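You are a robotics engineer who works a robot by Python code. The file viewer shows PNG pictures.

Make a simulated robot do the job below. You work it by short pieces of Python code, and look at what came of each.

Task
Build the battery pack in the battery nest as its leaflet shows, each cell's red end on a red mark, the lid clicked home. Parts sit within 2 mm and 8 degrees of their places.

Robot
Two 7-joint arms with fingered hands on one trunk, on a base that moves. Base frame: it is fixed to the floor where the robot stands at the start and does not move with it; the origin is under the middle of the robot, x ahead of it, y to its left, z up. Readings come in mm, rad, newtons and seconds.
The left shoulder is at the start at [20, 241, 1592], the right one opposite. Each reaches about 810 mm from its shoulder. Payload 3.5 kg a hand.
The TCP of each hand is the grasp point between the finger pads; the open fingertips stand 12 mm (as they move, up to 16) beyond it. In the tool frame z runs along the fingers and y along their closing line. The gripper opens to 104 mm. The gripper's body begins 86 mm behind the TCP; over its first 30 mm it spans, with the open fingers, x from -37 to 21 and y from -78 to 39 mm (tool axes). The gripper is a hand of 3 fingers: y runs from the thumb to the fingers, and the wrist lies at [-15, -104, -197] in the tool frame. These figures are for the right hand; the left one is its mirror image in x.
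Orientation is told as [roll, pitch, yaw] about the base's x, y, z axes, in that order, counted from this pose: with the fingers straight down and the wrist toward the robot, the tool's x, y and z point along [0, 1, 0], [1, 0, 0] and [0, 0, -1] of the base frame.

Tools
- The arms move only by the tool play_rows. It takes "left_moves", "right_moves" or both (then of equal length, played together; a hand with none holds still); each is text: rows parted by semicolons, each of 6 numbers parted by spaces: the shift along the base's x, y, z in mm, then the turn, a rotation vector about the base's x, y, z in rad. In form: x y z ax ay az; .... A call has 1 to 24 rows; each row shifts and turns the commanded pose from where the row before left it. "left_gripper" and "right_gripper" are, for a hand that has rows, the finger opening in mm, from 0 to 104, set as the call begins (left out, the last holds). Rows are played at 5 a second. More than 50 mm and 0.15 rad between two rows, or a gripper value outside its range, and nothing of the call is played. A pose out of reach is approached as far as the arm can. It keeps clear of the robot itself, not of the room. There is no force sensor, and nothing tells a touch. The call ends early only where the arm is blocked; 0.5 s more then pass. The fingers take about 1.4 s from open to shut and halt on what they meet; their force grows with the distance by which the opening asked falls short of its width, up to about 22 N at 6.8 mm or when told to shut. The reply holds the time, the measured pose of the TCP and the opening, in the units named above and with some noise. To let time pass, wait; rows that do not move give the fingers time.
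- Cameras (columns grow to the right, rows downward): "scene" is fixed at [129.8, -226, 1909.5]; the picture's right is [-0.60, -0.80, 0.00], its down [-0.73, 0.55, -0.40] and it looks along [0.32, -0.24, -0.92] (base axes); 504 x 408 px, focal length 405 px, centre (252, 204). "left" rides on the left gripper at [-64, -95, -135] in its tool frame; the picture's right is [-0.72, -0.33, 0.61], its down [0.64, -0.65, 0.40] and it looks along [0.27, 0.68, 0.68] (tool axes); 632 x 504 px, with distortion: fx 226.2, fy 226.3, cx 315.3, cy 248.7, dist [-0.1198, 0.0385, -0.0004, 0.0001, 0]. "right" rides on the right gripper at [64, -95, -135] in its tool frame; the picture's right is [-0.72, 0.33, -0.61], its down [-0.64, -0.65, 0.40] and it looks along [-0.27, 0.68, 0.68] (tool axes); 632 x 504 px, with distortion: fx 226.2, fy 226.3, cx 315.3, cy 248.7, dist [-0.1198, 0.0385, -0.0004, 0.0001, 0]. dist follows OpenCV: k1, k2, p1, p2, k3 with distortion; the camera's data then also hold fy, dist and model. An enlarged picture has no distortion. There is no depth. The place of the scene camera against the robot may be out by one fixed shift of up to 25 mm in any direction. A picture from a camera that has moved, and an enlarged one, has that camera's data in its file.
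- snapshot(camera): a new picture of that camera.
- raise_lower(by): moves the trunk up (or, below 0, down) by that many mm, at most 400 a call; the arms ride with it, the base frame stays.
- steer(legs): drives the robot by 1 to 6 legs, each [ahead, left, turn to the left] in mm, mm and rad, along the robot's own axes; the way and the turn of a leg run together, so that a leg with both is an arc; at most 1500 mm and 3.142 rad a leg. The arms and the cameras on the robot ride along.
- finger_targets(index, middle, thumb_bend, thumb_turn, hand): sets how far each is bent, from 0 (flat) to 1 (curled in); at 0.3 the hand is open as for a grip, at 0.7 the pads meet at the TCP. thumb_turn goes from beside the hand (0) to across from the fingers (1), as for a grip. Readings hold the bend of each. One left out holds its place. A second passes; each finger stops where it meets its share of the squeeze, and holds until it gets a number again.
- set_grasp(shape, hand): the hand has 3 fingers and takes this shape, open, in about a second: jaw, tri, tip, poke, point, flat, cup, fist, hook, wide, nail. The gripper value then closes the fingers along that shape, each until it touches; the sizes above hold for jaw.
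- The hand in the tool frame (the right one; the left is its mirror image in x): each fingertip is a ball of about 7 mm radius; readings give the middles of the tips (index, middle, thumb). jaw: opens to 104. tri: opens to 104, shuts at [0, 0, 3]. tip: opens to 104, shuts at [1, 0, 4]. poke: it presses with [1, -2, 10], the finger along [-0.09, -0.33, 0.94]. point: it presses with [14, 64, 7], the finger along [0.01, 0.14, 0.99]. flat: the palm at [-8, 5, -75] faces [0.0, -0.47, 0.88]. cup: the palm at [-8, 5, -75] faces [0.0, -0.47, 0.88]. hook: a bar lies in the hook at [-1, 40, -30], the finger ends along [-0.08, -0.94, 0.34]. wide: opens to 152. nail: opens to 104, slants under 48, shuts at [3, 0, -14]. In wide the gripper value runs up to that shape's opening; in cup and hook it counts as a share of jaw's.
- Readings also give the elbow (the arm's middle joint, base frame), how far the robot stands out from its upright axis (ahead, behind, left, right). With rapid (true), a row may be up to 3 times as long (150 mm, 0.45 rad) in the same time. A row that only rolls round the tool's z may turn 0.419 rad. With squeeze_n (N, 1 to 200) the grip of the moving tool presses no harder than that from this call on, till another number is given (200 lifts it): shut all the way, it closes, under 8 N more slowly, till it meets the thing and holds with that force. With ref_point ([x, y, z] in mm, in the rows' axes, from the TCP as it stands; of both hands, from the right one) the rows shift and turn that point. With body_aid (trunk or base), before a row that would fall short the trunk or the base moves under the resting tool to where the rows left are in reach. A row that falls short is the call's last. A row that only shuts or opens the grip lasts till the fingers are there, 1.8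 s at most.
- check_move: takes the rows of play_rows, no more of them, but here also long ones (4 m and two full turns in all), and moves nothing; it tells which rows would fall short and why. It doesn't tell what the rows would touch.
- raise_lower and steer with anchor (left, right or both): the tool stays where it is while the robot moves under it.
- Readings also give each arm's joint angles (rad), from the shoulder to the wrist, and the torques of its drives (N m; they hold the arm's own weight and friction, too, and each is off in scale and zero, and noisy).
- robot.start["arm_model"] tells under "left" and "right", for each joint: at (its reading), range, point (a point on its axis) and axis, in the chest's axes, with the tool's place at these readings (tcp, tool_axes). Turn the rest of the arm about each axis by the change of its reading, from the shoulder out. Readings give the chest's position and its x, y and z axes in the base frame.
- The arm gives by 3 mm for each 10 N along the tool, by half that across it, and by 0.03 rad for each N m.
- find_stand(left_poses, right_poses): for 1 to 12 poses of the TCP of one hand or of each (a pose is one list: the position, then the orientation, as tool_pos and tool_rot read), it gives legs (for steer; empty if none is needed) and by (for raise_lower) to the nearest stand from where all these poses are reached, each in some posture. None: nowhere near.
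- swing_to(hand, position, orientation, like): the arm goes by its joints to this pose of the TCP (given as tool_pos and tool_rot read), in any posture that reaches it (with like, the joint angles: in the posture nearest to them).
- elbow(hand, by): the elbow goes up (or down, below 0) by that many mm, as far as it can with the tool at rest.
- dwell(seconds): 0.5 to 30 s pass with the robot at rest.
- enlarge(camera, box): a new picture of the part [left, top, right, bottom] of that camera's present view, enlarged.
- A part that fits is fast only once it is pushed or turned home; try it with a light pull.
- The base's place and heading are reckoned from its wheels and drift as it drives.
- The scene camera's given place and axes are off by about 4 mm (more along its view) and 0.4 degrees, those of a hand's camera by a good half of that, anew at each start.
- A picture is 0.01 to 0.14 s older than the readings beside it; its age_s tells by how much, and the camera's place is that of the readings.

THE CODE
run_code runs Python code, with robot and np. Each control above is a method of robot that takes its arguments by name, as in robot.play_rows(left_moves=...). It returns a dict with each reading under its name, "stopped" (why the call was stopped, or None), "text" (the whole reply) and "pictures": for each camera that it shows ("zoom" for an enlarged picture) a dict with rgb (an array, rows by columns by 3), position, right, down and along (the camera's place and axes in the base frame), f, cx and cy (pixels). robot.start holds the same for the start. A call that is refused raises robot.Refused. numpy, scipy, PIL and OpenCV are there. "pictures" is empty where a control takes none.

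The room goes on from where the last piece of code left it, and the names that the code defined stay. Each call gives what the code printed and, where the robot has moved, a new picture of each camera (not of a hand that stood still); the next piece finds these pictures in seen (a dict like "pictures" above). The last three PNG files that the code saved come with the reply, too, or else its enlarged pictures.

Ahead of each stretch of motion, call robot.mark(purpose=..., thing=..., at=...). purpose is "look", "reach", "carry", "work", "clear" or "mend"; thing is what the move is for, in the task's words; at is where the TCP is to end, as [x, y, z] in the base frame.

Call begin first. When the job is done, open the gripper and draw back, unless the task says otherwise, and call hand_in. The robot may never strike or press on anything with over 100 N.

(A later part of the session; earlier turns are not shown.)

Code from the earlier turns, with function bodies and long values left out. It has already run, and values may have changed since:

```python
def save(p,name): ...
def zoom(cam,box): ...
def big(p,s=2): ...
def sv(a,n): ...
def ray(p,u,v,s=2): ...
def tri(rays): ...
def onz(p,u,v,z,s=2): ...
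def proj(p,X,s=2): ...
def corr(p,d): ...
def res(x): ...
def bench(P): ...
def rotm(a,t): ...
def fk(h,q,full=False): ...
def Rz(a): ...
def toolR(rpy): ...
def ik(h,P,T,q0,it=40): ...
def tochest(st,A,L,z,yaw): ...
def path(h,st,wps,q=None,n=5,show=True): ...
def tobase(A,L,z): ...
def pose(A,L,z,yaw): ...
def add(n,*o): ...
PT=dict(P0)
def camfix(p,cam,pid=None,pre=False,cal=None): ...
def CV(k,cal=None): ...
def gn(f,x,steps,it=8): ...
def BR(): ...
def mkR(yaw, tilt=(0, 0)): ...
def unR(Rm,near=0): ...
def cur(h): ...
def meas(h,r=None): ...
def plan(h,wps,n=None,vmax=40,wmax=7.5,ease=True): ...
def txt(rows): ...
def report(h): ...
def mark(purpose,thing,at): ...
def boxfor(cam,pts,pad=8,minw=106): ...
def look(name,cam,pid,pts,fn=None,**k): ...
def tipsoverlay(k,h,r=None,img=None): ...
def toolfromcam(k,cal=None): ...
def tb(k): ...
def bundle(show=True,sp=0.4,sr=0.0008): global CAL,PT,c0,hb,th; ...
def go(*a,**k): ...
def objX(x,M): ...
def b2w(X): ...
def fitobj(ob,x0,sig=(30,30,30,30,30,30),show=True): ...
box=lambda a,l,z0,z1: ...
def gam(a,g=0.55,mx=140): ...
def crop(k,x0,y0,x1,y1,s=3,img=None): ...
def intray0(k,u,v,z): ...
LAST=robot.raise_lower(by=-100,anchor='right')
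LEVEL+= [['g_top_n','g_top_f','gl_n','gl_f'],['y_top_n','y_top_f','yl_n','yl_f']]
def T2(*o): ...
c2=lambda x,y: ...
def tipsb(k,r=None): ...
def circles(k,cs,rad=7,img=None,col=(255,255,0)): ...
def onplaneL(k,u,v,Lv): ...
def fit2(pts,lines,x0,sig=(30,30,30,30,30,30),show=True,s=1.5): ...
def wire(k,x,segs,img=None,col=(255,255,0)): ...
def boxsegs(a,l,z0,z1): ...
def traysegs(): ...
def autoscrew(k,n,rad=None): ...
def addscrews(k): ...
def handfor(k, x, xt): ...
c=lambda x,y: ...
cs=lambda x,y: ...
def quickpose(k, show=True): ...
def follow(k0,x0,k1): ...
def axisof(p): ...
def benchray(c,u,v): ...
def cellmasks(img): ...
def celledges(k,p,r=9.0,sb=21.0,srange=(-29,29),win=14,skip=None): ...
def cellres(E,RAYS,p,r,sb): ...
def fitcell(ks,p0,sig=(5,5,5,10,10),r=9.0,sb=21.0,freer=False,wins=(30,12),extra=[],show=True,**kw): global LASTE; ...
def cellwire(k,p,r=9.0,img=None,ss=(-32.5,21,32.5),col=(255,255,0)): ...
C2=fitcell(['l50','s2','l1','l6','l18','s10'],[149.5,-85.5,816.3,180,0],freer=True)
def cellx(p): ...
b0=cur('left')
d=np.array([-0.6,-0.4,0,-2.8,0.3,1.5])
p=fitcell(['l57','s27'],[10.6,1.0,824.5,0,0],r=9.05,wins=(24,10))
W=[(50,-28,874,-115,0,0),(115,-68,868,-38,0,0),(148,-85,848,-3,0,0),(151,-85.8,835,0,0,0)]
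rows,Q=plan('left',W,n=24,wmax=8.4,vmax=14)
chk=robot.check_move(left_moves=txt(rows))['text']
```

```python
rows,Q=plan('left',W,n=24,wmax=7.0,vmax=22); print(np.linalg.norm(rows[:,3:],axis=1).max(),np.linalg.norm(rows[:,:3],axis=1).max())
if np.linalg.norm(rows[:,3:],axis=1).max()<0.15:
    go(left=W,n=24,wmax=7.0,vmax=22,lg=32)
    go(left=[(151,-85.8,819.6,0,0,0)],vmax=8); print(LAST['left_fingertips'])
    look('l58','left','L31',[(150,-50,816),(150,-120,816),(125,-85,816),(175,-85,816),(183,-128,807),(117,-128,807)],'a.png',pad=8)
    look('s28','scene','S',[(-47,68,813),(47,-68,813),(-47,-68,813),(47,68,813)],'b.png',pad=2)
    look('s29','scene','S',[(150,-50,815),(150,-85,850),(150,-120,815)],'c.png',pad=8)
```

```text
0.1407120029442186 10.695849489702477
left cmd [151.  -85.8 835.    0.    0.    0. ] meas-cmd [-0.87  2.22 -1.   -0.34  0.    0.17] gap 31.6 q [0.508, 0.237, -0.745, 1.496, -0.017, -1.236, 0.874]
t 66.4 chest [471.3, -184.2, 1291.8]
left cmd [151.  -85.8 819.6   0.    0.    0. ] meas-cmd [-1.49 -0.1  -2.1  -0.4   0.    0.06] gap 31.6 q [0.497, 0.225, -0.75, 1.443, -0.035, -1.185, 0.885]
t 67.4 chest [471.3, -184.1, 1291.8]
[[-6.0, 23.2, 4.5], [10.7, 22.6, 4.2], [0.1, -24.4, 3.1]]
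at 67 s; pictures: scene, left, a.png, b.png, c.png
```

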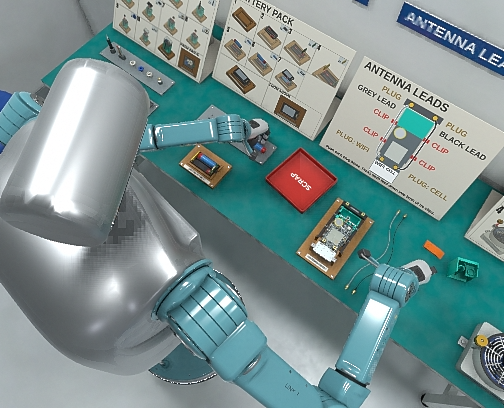

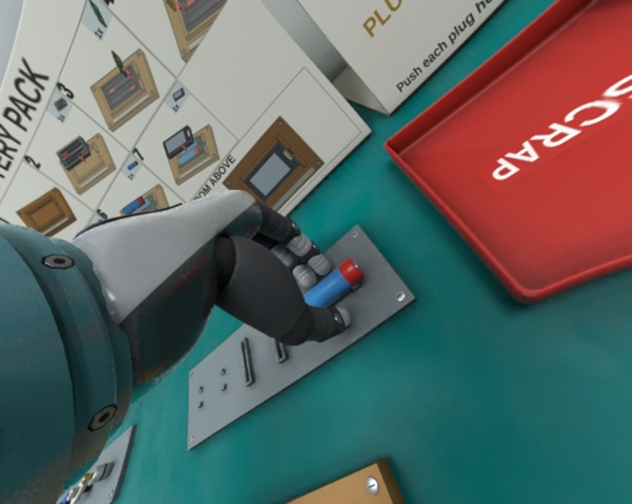

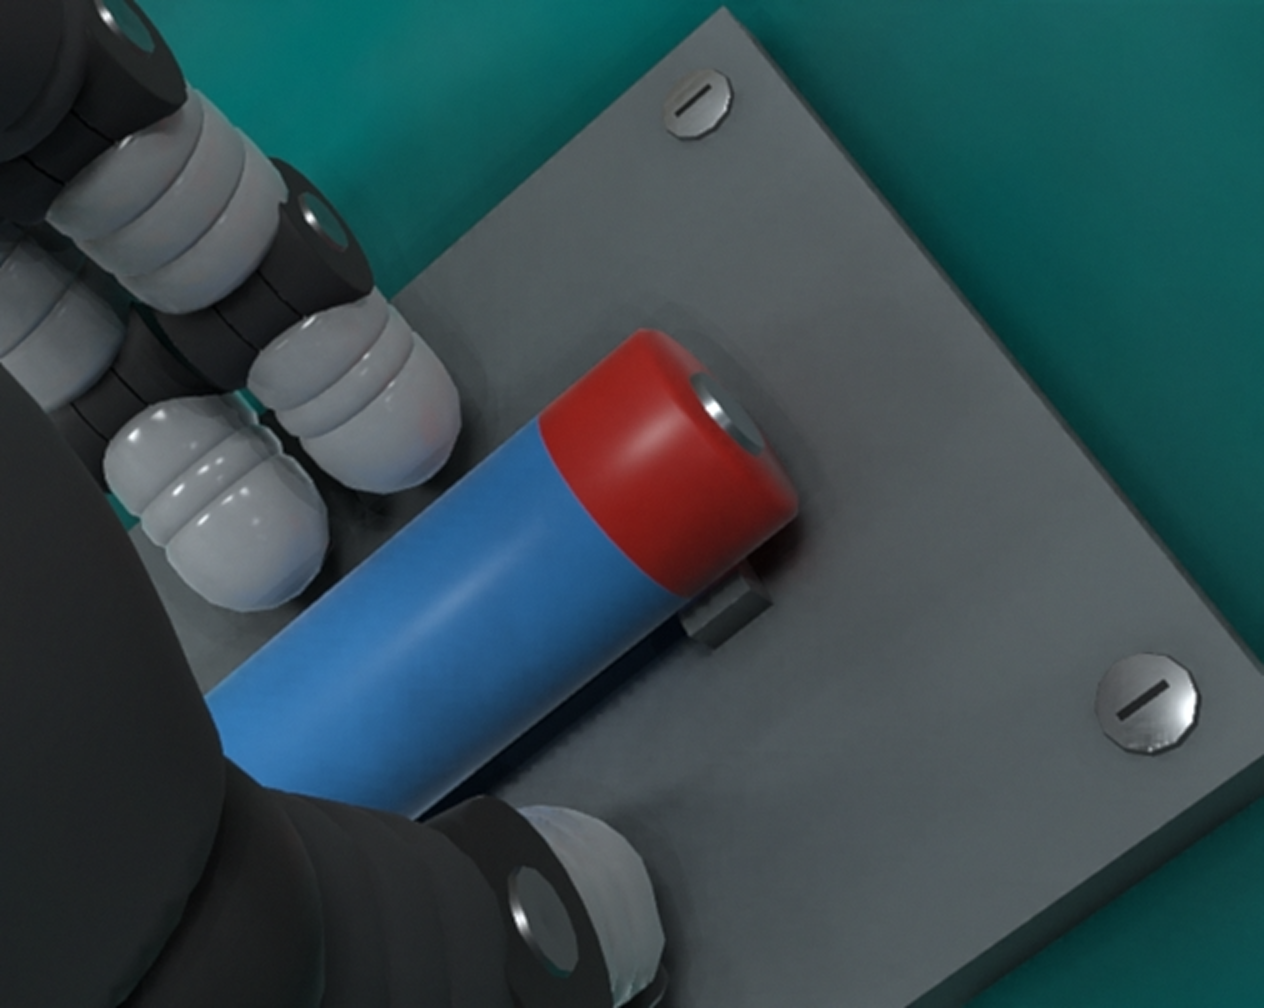

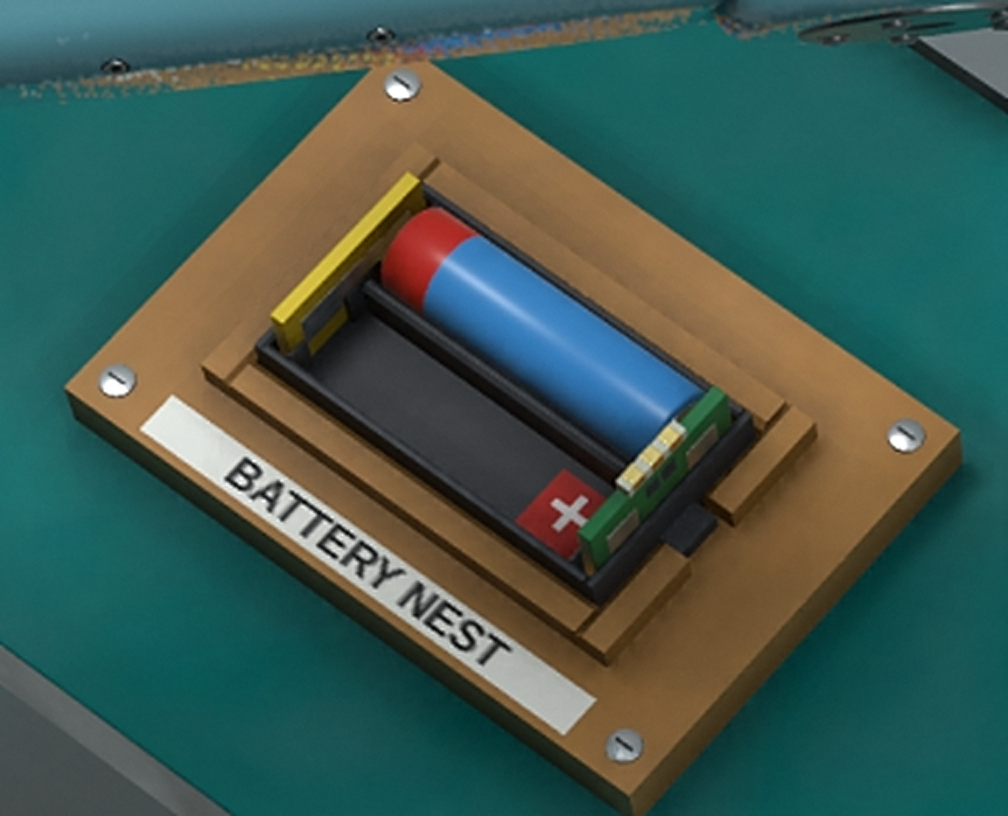

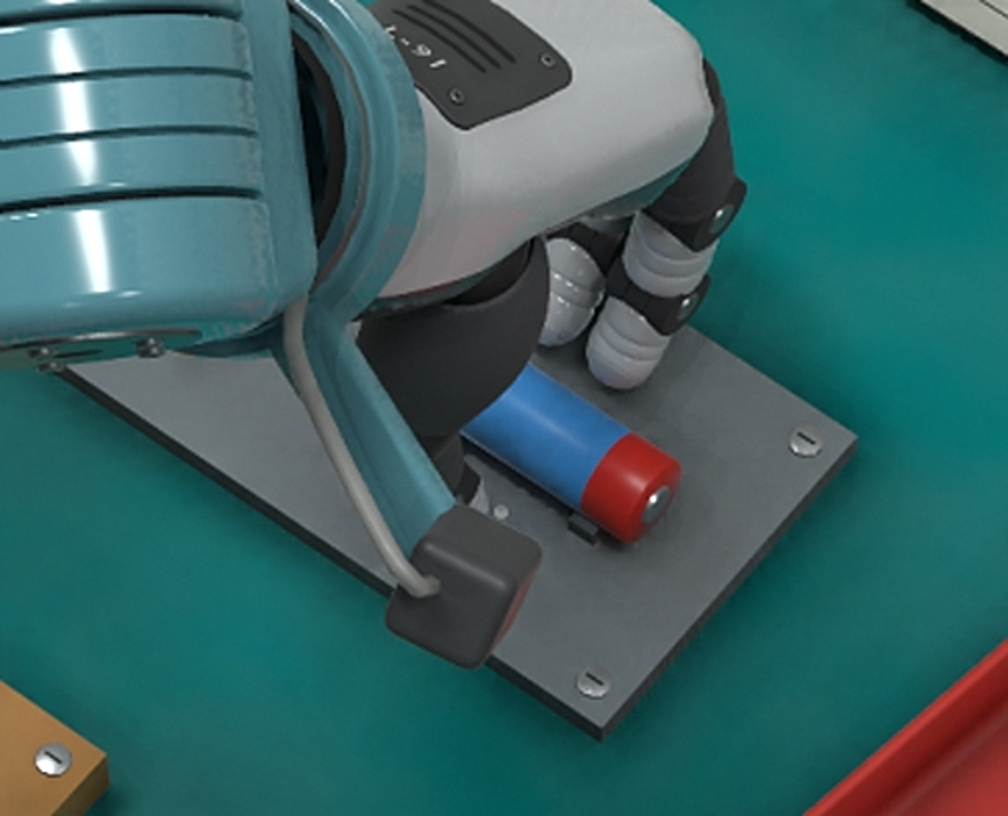

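```python
add('ps_fr',('l58',698,104),('s29',805,442)); add('ps_nr',('l58',1148,703),('s29',593,683))
look('l59','left','L31',[(183,128,807),(117,128,807),(40,-61,813),(117,-128,807)],'a.png',pad=8); print(addscrews('l59'),addscrews('s28'))
bundle(show=False,sp=0.7,sr=0.001)
print(tb('l58'),cur('left')); print(tipsb('l58'))
p=fitcell(['l58','s29','s2','l50'],C2,r=9.05)
p=fitcell(['l57','s28'],[10.6,0,824.8,0,0],r=9.05,wins=(20,10))
zT=PT['T_nl'][2]
for nm,uv,z in [('T_nl',(255,343),zT),('T_nr',(590,581),zT),('T_fr',(753,414),zT),('plus',(573,513),PT['Tp_n'][2])]: print(nm,bench(onz(CV('s28'),*uv,z)))
print('before',[bench(onz(CV('s25'),*uv,z)) for uv,z in [((251,243),zT),((571,410),PT['Tp_n'][2])]], bench(onz(CV('l57'),346,480,PT['Tp_n'][2])),bench(PT['Tp_n']))
```

```text
[] ['ns_fl', 'ns_fr', 'ns_nr', 'ns_nl']
[150.06 -85.91 819.27  -0.3    0.05  -0.02] [151.08 -85.91 819.6    0.02   0.     0.  ]
[[173.23 -92.03 814.77]
 [172.72 -75.32 815.09]
 [125.67 -85.68 816.16]]
cell [149.94 -84.89 816.21 180.42  -0.62] r 9.05 sd [0.11 0.07 0.15 0.3  0.43] {'l58': (2, 20, 11, 0.08), 's29': (8, 14, 11, 0.15), 's2': (26, 27, 11, 0.13), 'l50': (9, 27, 9, 0.02)}
cell [ 10.42  -0.36 825.2    0.33  -1.03] r 9.05 sd [0.04 0.08 0.09 0.14 0.29] {'l57': (18, 21, 11, 0.16), 's28': (27, 23, 11, 0.2)}
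T_nl [-22.06  41.16 823.78]
T_nr [-22.05 -38.92 823.78]
T_fr [ 22.21 -40.23 823.78]
plus [-10.53 -24.08 815.72]
before [array([-22.64,  41.63, 823.78]), array([-10.41, -23.5 , 815.72])] [-10.54 -23.48 815.72] [-10.7  -23.   815.72]
at 67 s; pictures: a.png
```

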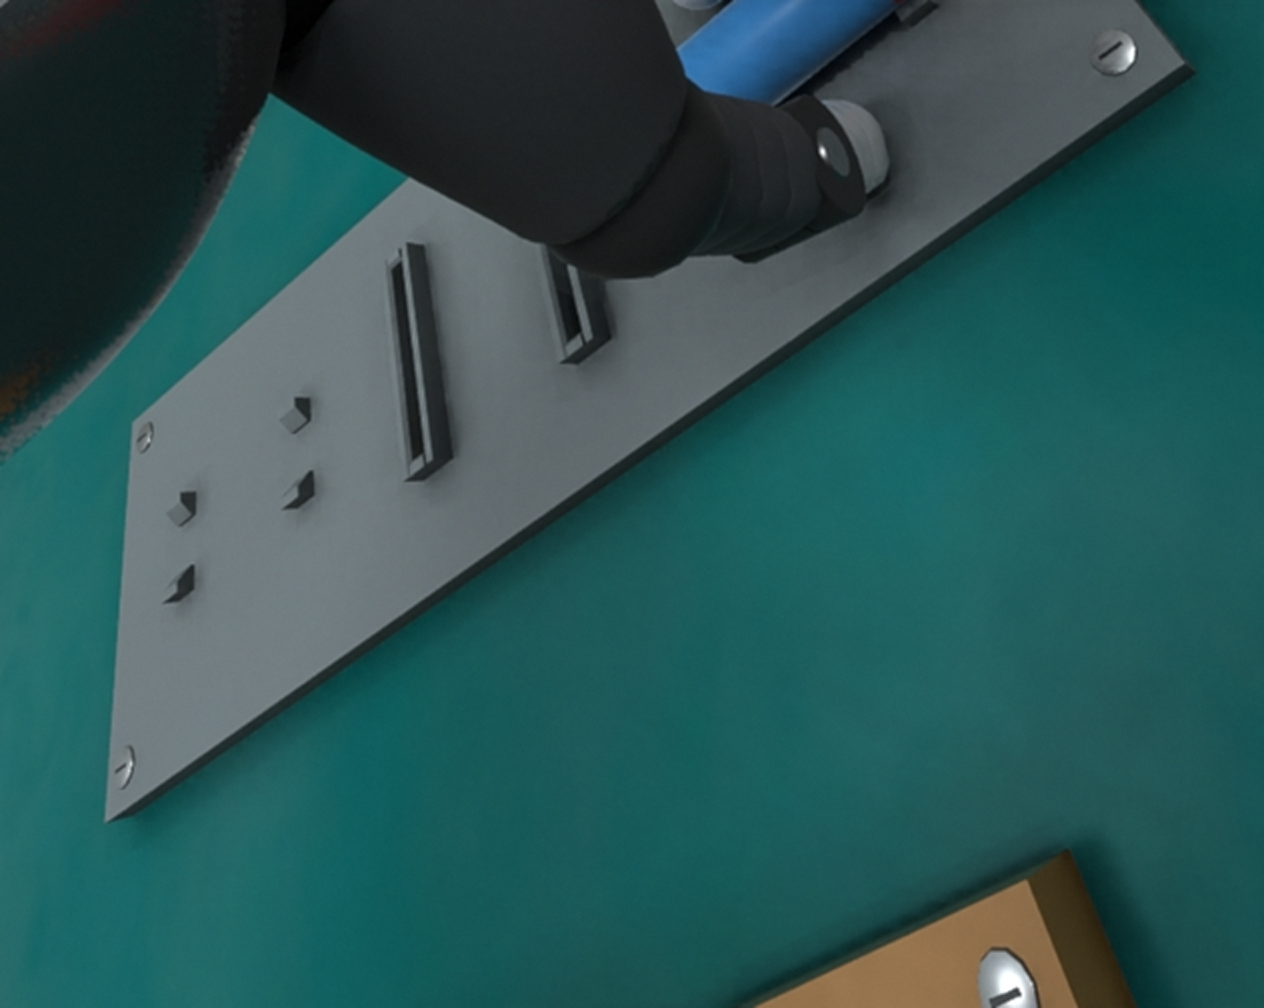

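```python
go(left=[cur('left')+[0.3,0,1.5,0,0,0]],lg=0,sq=10,hold=3); print(LAST['left_fingertips'])
mark('carry','second cell',(-11,0,838))
go(left=[cur('left')+[0,0,24,0,0,0]],vmax=8); print(LAST['left_fingertips'])
look('l60','left','L32',[(150,-50,840),(150,-120,840),(125,-85,840),(175,-85,840),(183,-128,807),(117,-128,807)],'a.png',pad=8)
look('s30','scene','S',[(150,-50,815),(150,-85,870),(150,-120,815)],'b.png',pad=8)
```

```text
left cmd [151.38 -85.91 821.1    0.02   0.     0.  ] meas-cmd [-0.44  1.89 -0.7  -0.4   0.    0.06] gap 13.5 q [0.501, 0.227, -0.749, 1.447, -0.031, -1.189, 0.881]
t 68.7 chest [471.3, -184.1, 1291.8]
[[-5.1, 13.2, 4.4], [11.4, 13.4, 4.6], [0.0, -14.1, 3.1]]
left cmd [151.38 -85.91 845.1    0.02   0.     0.  ] meas-cmd [-0.43 -0.11 -0.9  -0.4   0.    0.06] gap 13.4 q [0.511, 0.237, -0.735, 1.525, -0.012, -1.267, 0.86]
t 70.1 chest [471.3, -184.2, 1291.8]
[[-5.1, 13.2, 4.4], [11.4, 13.4, 4.6], [0.0, -14.1, 3.1]]
at 70 s; pictures: scene, left, a.png, b.png
```

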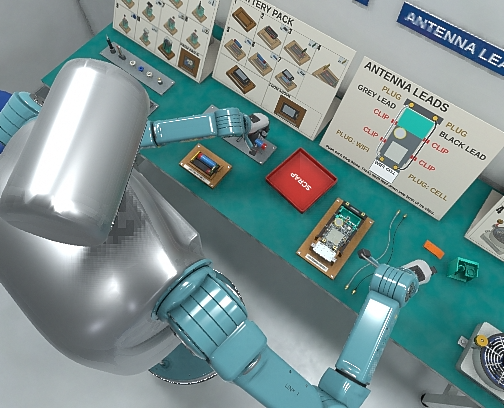

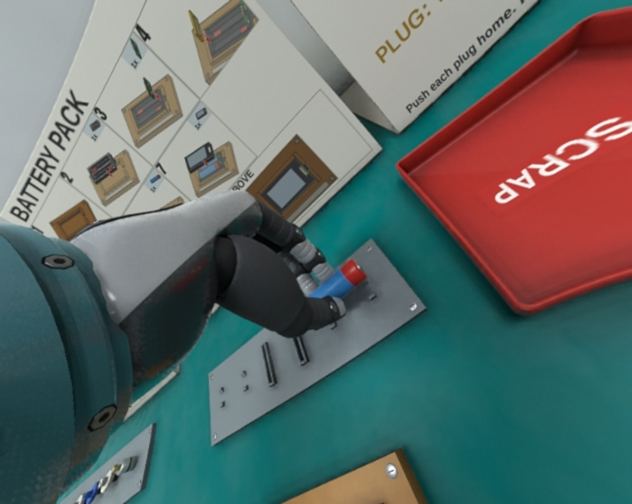

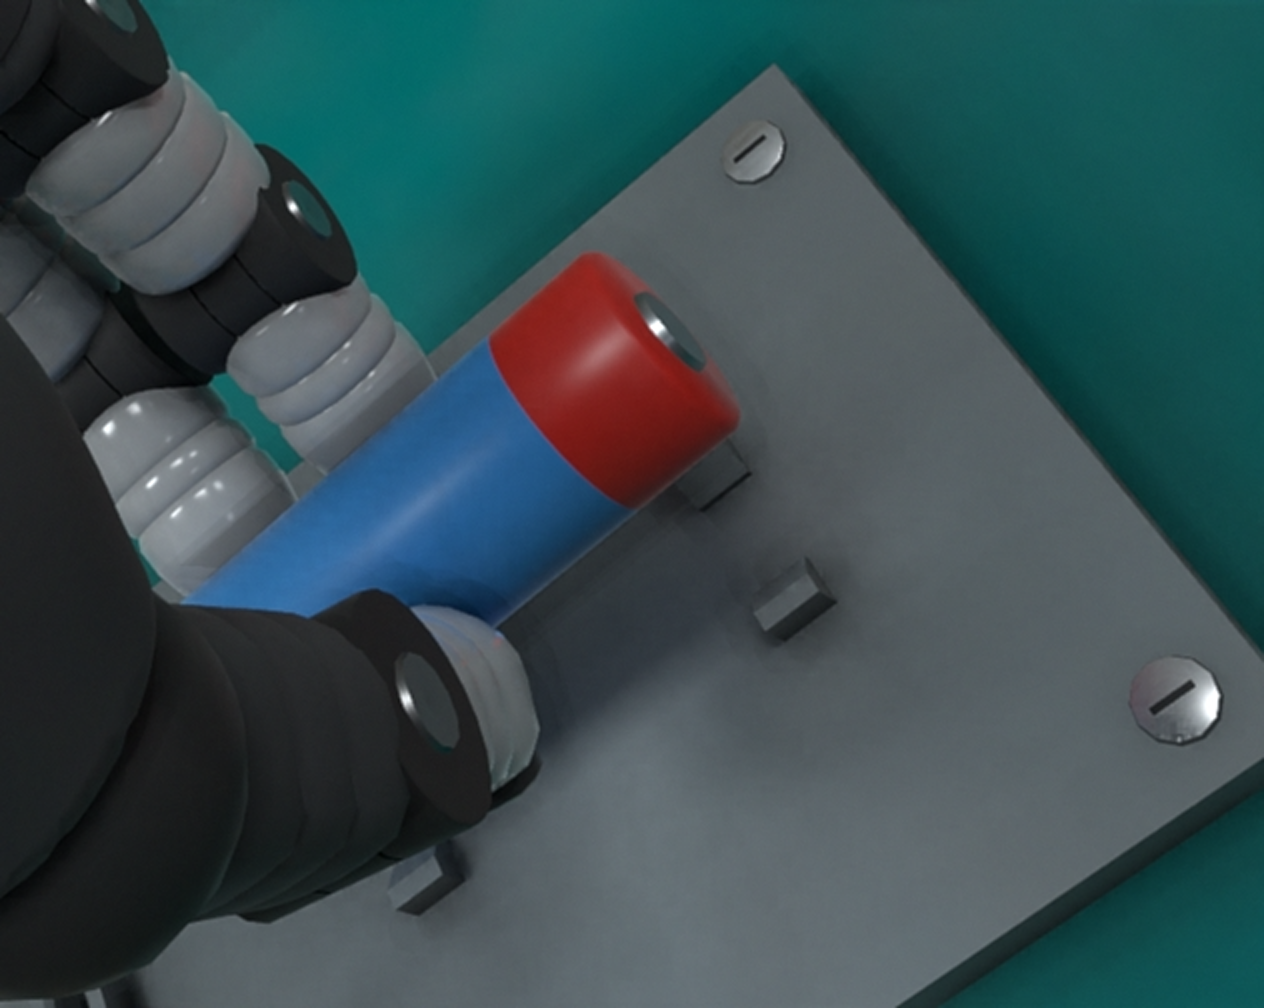

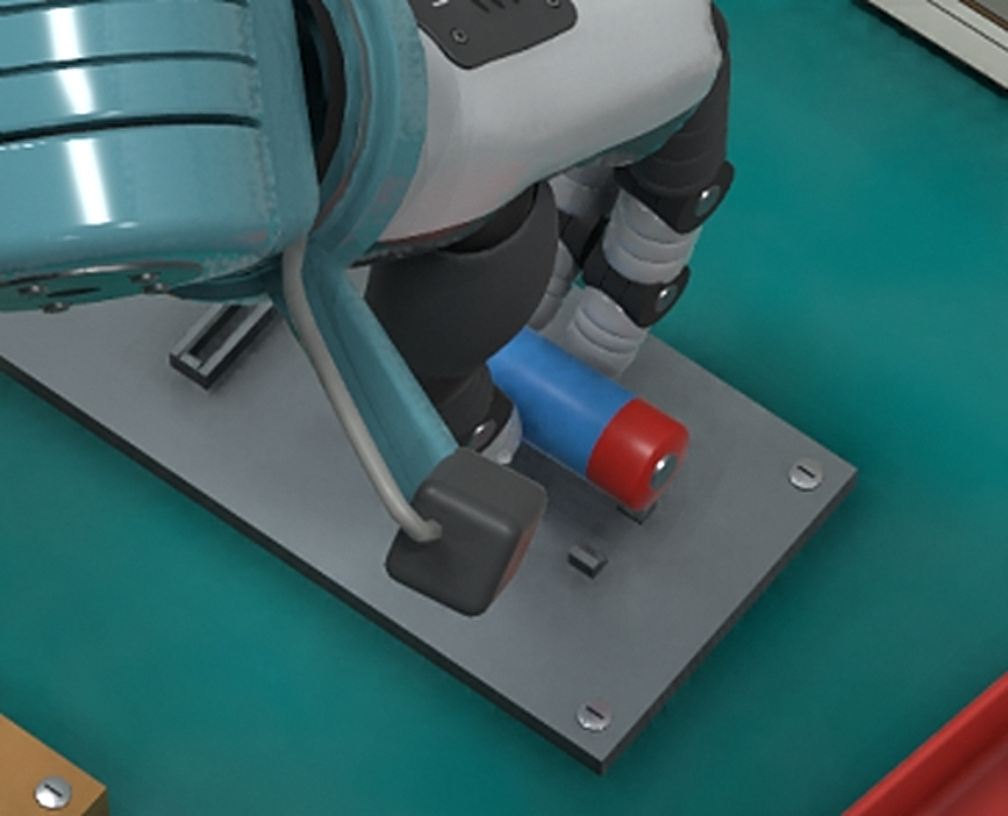

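```python
add('ps_fr',('l60',754,152)); add('ps_nr',('l60',1176,700)); quickpose('l60')
p=fitcell(['l60','s30'],[150,-85,840.5,180,0],sig=(2,2,0.6,10,1.5),r=9.05,wins=(30,12),srange=(-14,29))
xt=np.array([-11.2,-0.35,847,180,0,-17]); H2=handfor('l60',cellx(p),xt); print(H2,tb('l60'),cur('left'))
H2=H2+[0.5,0,0,0.3,0,0]
W=[(110,-65,858,0,0,-4),(10,-8,862,H2[3],H2[4],-15),H2]
rows,Q=plan('left',W,vmax=26); chk=robot.check_move(left_moves=txt(rows)+'; 0 0 -13 0 0 0')['text']; print(len(rows),chk)
if chk.startswith('every'):
    go(left=W,vmax=26); print(LAST['left_fingertips'])
    look('l61','left','L33',[(-11,35,846),(-11,-35,846),(-25,-42,820),(25,-45,830)],'a.png',pad=6)
    look('l62','left','L33',[bench(PT[n]) for n in LEVEL[1]],'b.png',pad=4); print(addscrews('l62')); quickpose('l62')
    look('s31','scene','S',[(-47,68,813),(47,-68,813),(-47,-68,813),(0,20,850)],'c.png',pad=2)
```

```text
cam corr [-0.15 -0.    0.1  -0.08  0.02  0.37] res 0.6 tool [150.78 -86.31 845.93  -0.37   0.02  -0.  ]
cell [149.89 -85.9  840.32 180.79   0.49] r 9.05 sd [0.22 0.19 0.31 0.55 0.77] {'l60': (10, 20, 11, 0.03), 's30': (9, 15, 11, 0.05)}
[-12.    -0.82 852.62  -1.09   0.52 -17.  ] [150.78 -86.31 845.93  -0.37   0.02  -0.  ] [151.38 -85.91 845.1    0.02   0.     0.  ]
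9 every row is in reach
left fingertips at the last pose, as now bent (base frame): [[707.0, -481.0, 839.0], [723.0, -476.0, 839.0], [705.0, -454.0, 832.0]]
left cmd [-11.5   -0.82 852.62  -0.79   0.52 -17.  ] meas-cmd [-2.5   0.68 -0.32 -0.31  0.05  0.14] gap 13.4 q [-0.105, 0.634, -0.808, 2.178, -0.592, -1.182, 1.234]
t 72.3 chest [470.9, -183.6, 1292.5]
[[-5.1, 13.2, 4.4], [11.4, 13.4, 4.6], [0.0, -14.1, 3.1]]
['ns_fr', 'ns_nr', 'ns_nl']
cam corr [ 0.08  0.47 -0.03 -0.06  0.07  0.19] res 0.4 tool [-12.27  -0.54 853.82  -1.01   0.56 -16.94]
at 72 s; pictures: scene, left, a.png, b.png, c.png
```

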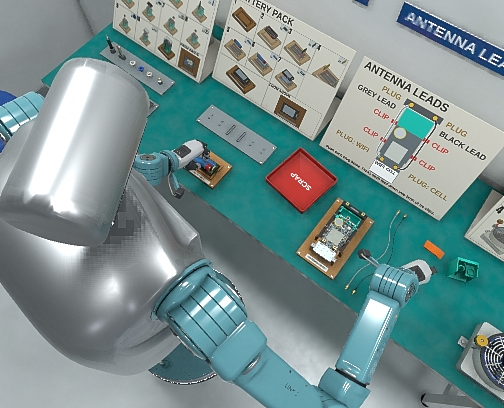

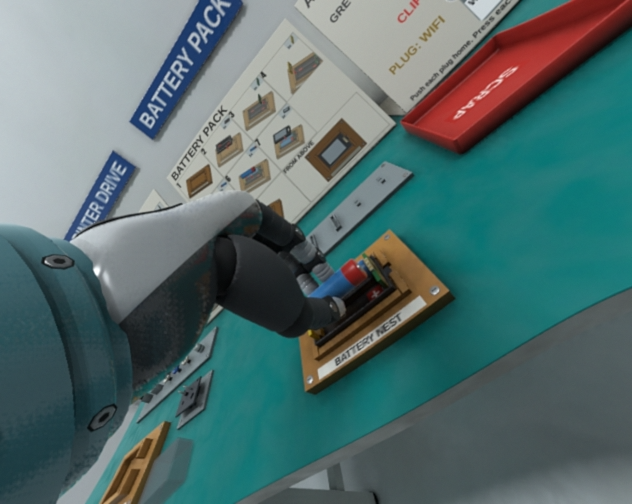

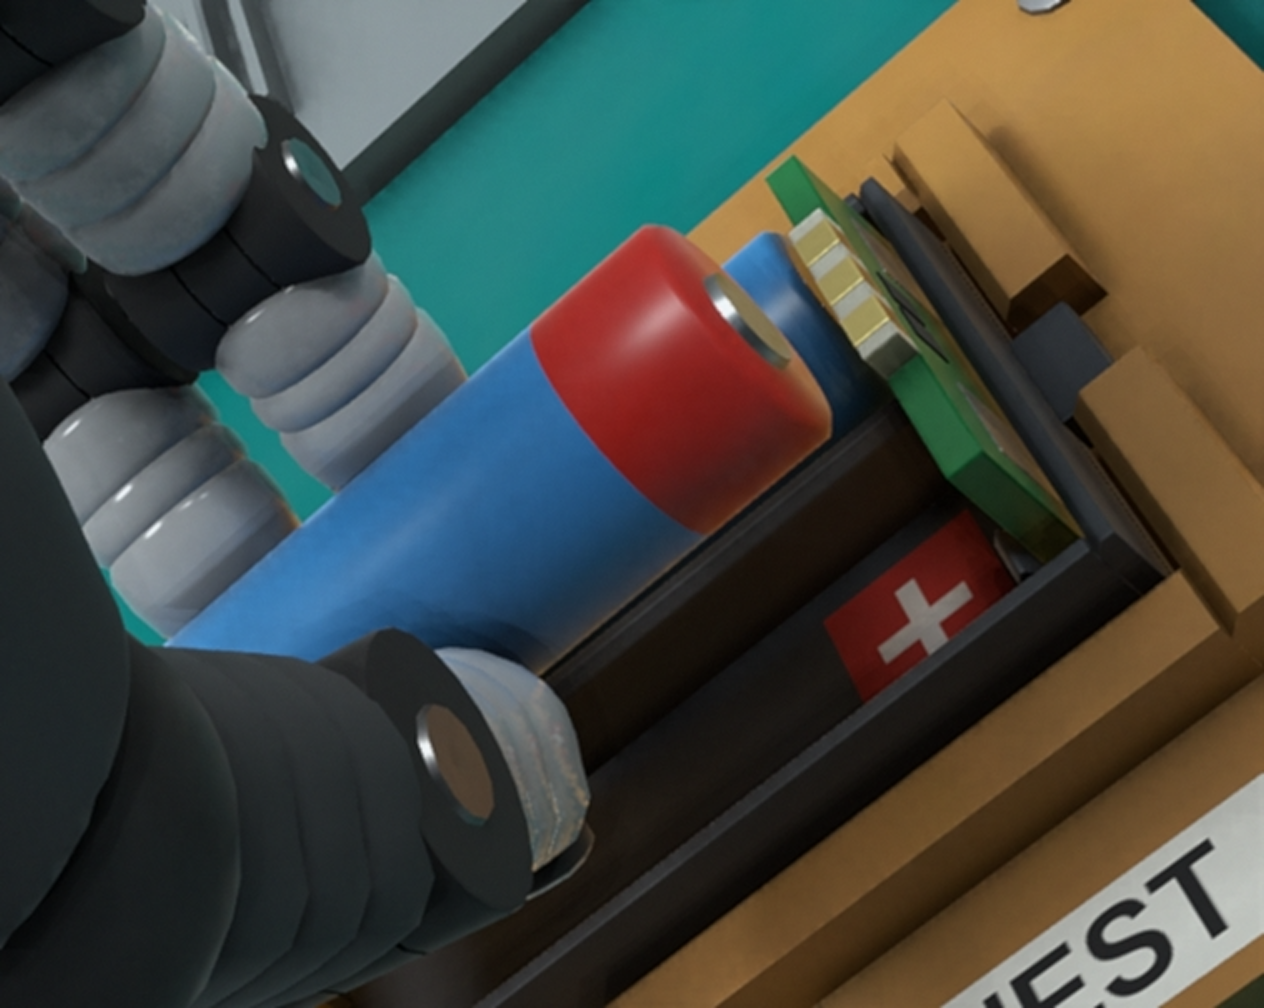

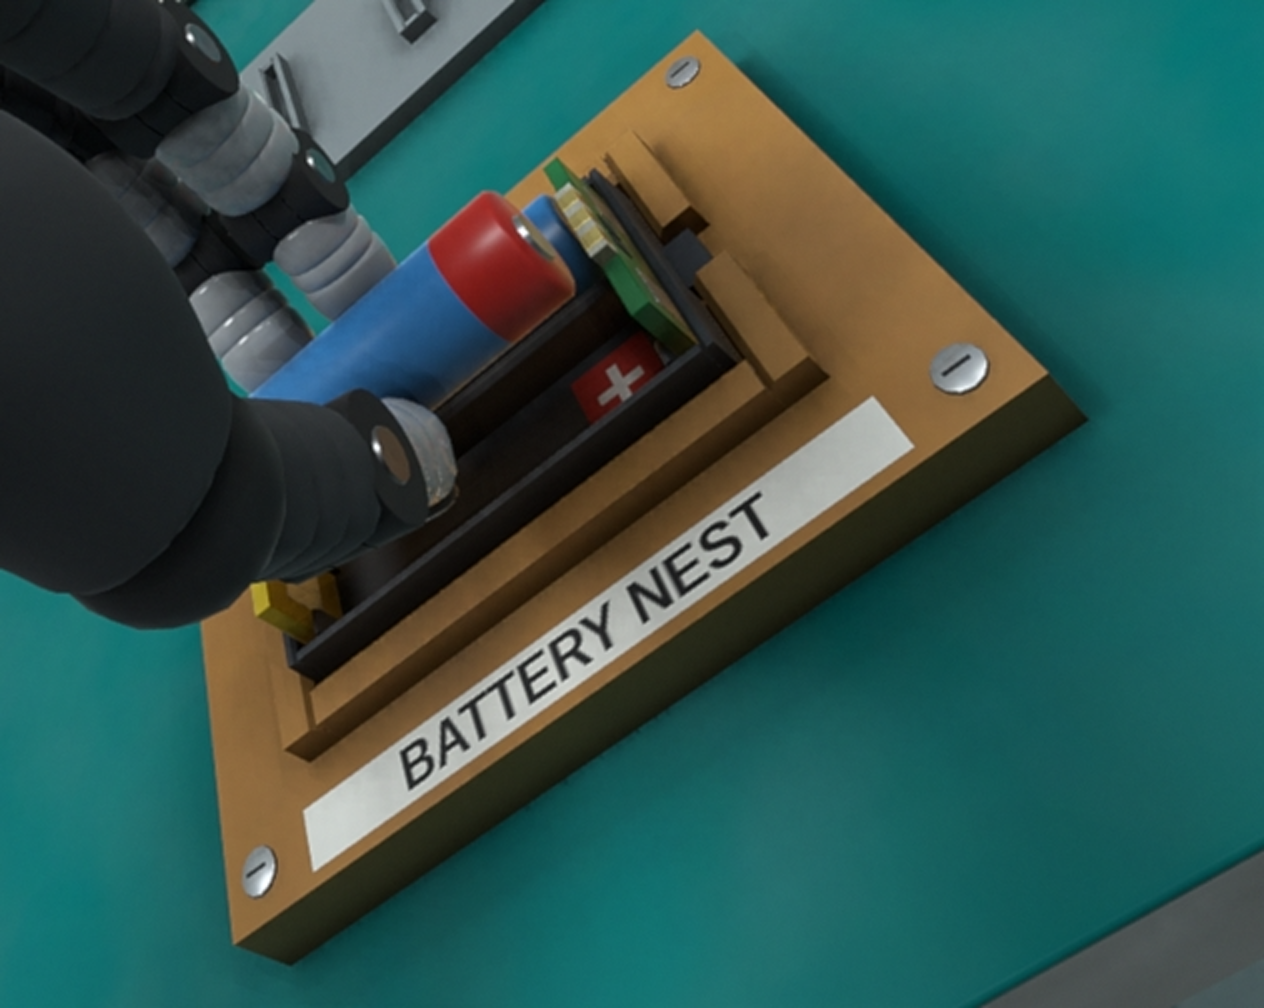

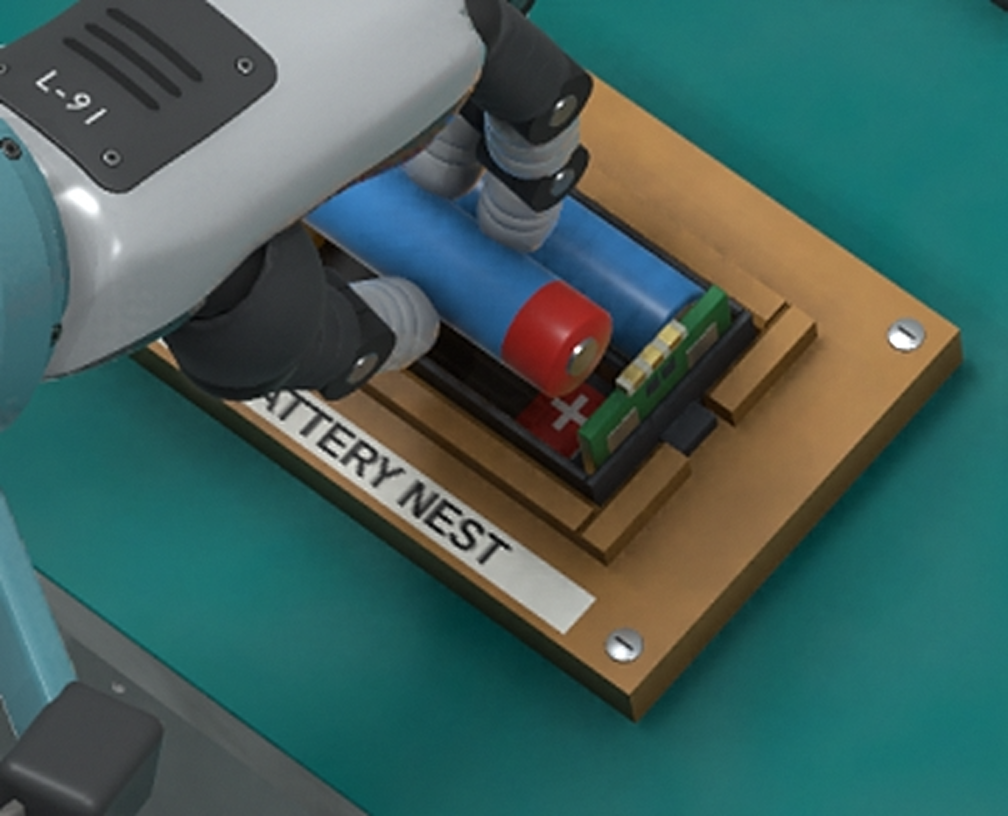

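```python
for n,u,v in [('nc_fr',698,29),('nc_nr',1047,371),('nc_nl',233,944),('w_nl',284,747),('w_nr',809,355)]: add(n,('l62',u,v))
quickpose('l62')
pf=follow('l60',cellx(p),'l61'); print('followed',pf)
p2=fitcell(['l61','s31'],[-11.4,0,848,180,0],r=9.05,wins=(30,12))
print('neg end',p2[:3]-32.5*axisof(p2),'pos end',p2[:3]+31.5*axisof(p2)); tp=tipsb('l61'); print(tp)
print('mark',bench(onz(CV('l61'),926,621,PT['Tp_n'][2])))
sv(cellwire('l61',p2,ss=(-32.5,21,31.5)),'a.png'); sv(crop('s31',290,140,650,430,3,circles('s31',tp,img=cellwire('s31',p2,ss=(-32.5,21,31.5)),col=(0,255,0))),'b.png')
```

```text
cam corr [ 0.06  0.66 -0.06 -0.56  0.46  0.69] res 1.9 tool [-12.45  -0.48 853.81  -0.98   0.54 -16.96]
followed [-11.66  -0.01 848.19 180.11   0.02 -16.95]
cell [-11.79  -0.28 848.21 178.92   0.44] r 9.05 sd [0.11 0.11 0.11 0.31 0.32] {'l61': (3, 17, 11, 0.05), 's31': (20, 3, 11, 0.12)}
neg end [-11.17  32.22 847.96] pos end [-12.38 -31.77 848.45]
[[  1.38  -5.78 853.38]
 [  1.88  10.71 853.48]
 [-25.03  -0.19 846.74]]
mark [-11.01 -23.75 815.72]
at 72 s; pictures: a.png, b.png
```

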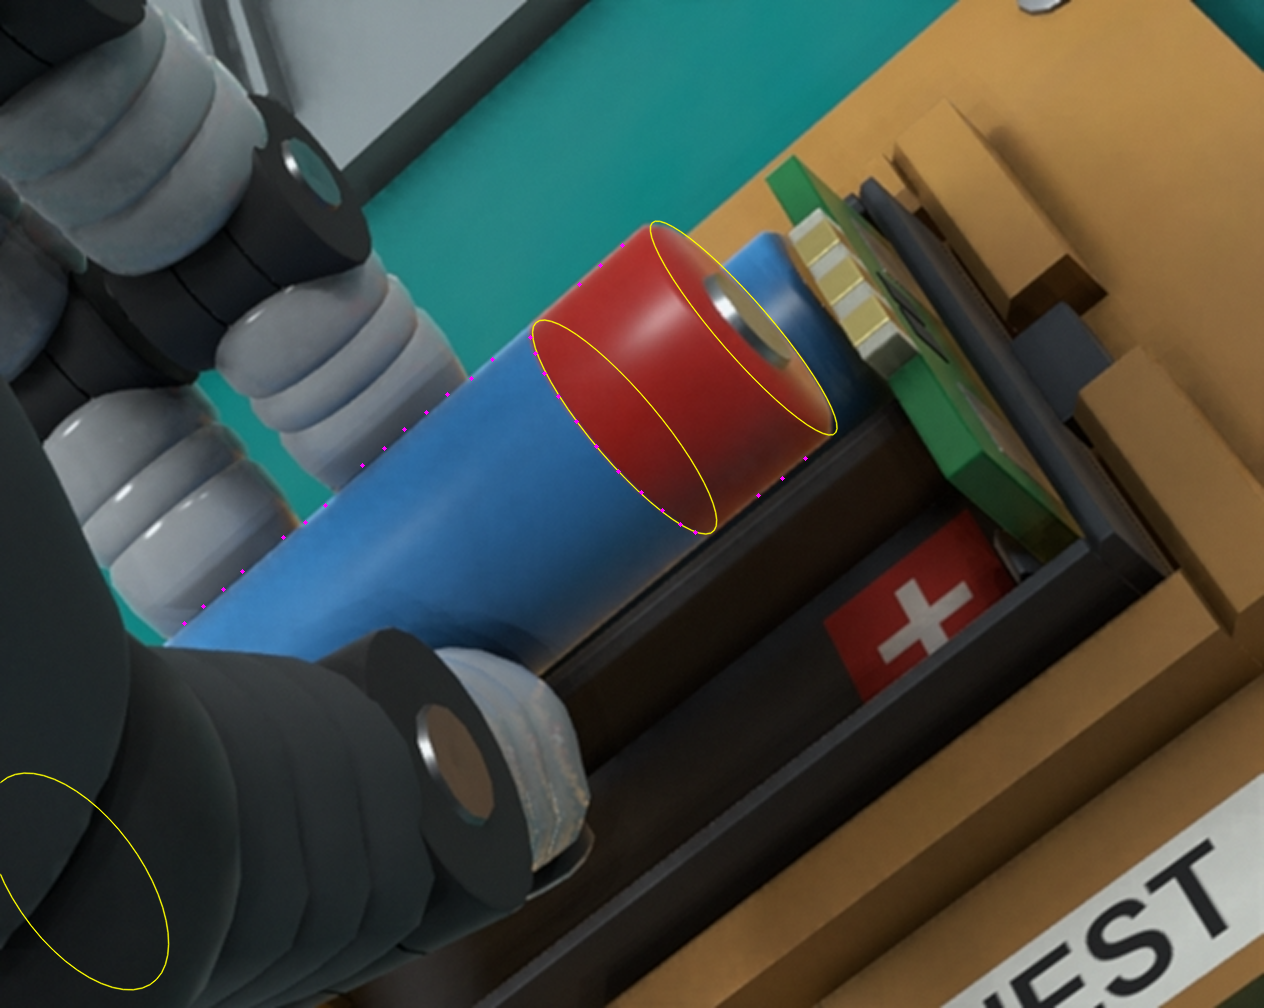

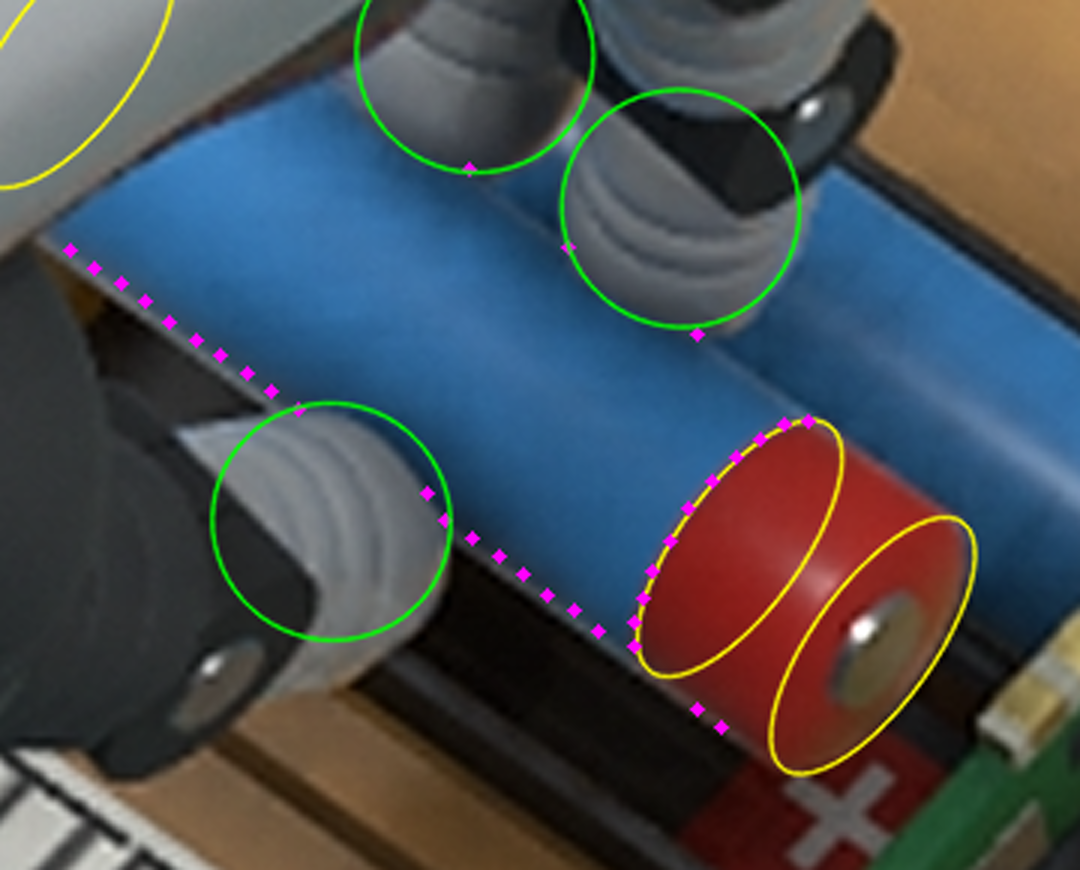

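```python
b0=cur('left'); d=np.array([0.5,0,0,0.5,0,0])
go(left=[b0+d+[0,0,-4,0,0,0],b0+d+[0,0,-13.7,0,0,0]],vmax=3.5,wmax=2)
print(LAST['left_fingertips'])
look('l63','left','L34',[(-11,35,836),(-11,-35,836),(-25,-42,820),(25,-45,830)],None,pad=6)
look('l64','left','L34',[bench(PT[n]) for n in LEVEL[1]],None,pad=4); print(addscrews('l64')); quickpose('l64')
look('s32','scene','S',[(-47,68,813),(47,-68,813),(-47,-68,813),(0,20,850)],None,pad=2)
print(follow('l61',cellx(p2),'l63'))
p3=fitcell(['l63','s32'],[-11.4,-0.3,834.5,180,0],r=9.05,wins=(24,12))
print('neg end',p3[:3]-32.5*axisof(p3),'pos end',p3[:3]+31.5*axisof(p3)); print(tipsb('l63'))
sv(cellwire('l63',p3,ss=(-32.5,21,31.5)),'a.png'); sv(crop('s32',290,170,650,460,3,cellwire('s32',p3,ss=(-32.5,21,31.5))),'b.png')
```

```text
left cmd [-11.    -0.82 838.92  -0.29   0.52 -17.  ] meas-cmd [-0.26  1.39 -0.92 -0.32  0.02  0.15] gap 13.4 q [-0.108, 0.616, -0.808, 2.124, -0.616, -1.15, 1.262]
t 73.8 chest [470.9, -183.6, 1292.4]
[[-5.1, 13.2, 4.4], [11.4, 13.4, 4.6], [0.0, -14.1, 3.1]]
['ns_fr', 'ns_nr', 'ns_nl']
cam corr [ 0.48 -0.87  0.57 -0.52 -0.03  0.1 ] res 0.4 tool [-11.24  -0.35 839.35  -0.49   0.73 -16.88]
[-10.58  -0.14 833.75 179.41  -0.39   0.07]
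cell [-10.44  -0.28 833.55 179.03   1.18] r 9.05 sd [0.11 0.15 0.12 0.35 0.45] {'l63': (0, 13, 10, 0.06), 's32': (18, 4, 11, 0.08)}
neg end [ -9.89  32.21 832.88] pos end [-10.97 -31.76 834.2 ]
[[  2.63  -5.54 838.89]
 [  2.99  10.96 839.01]
 [-23.83  -0.17 832.29]]
at 74 s; pictures: scene, left, a.png, b.png
```

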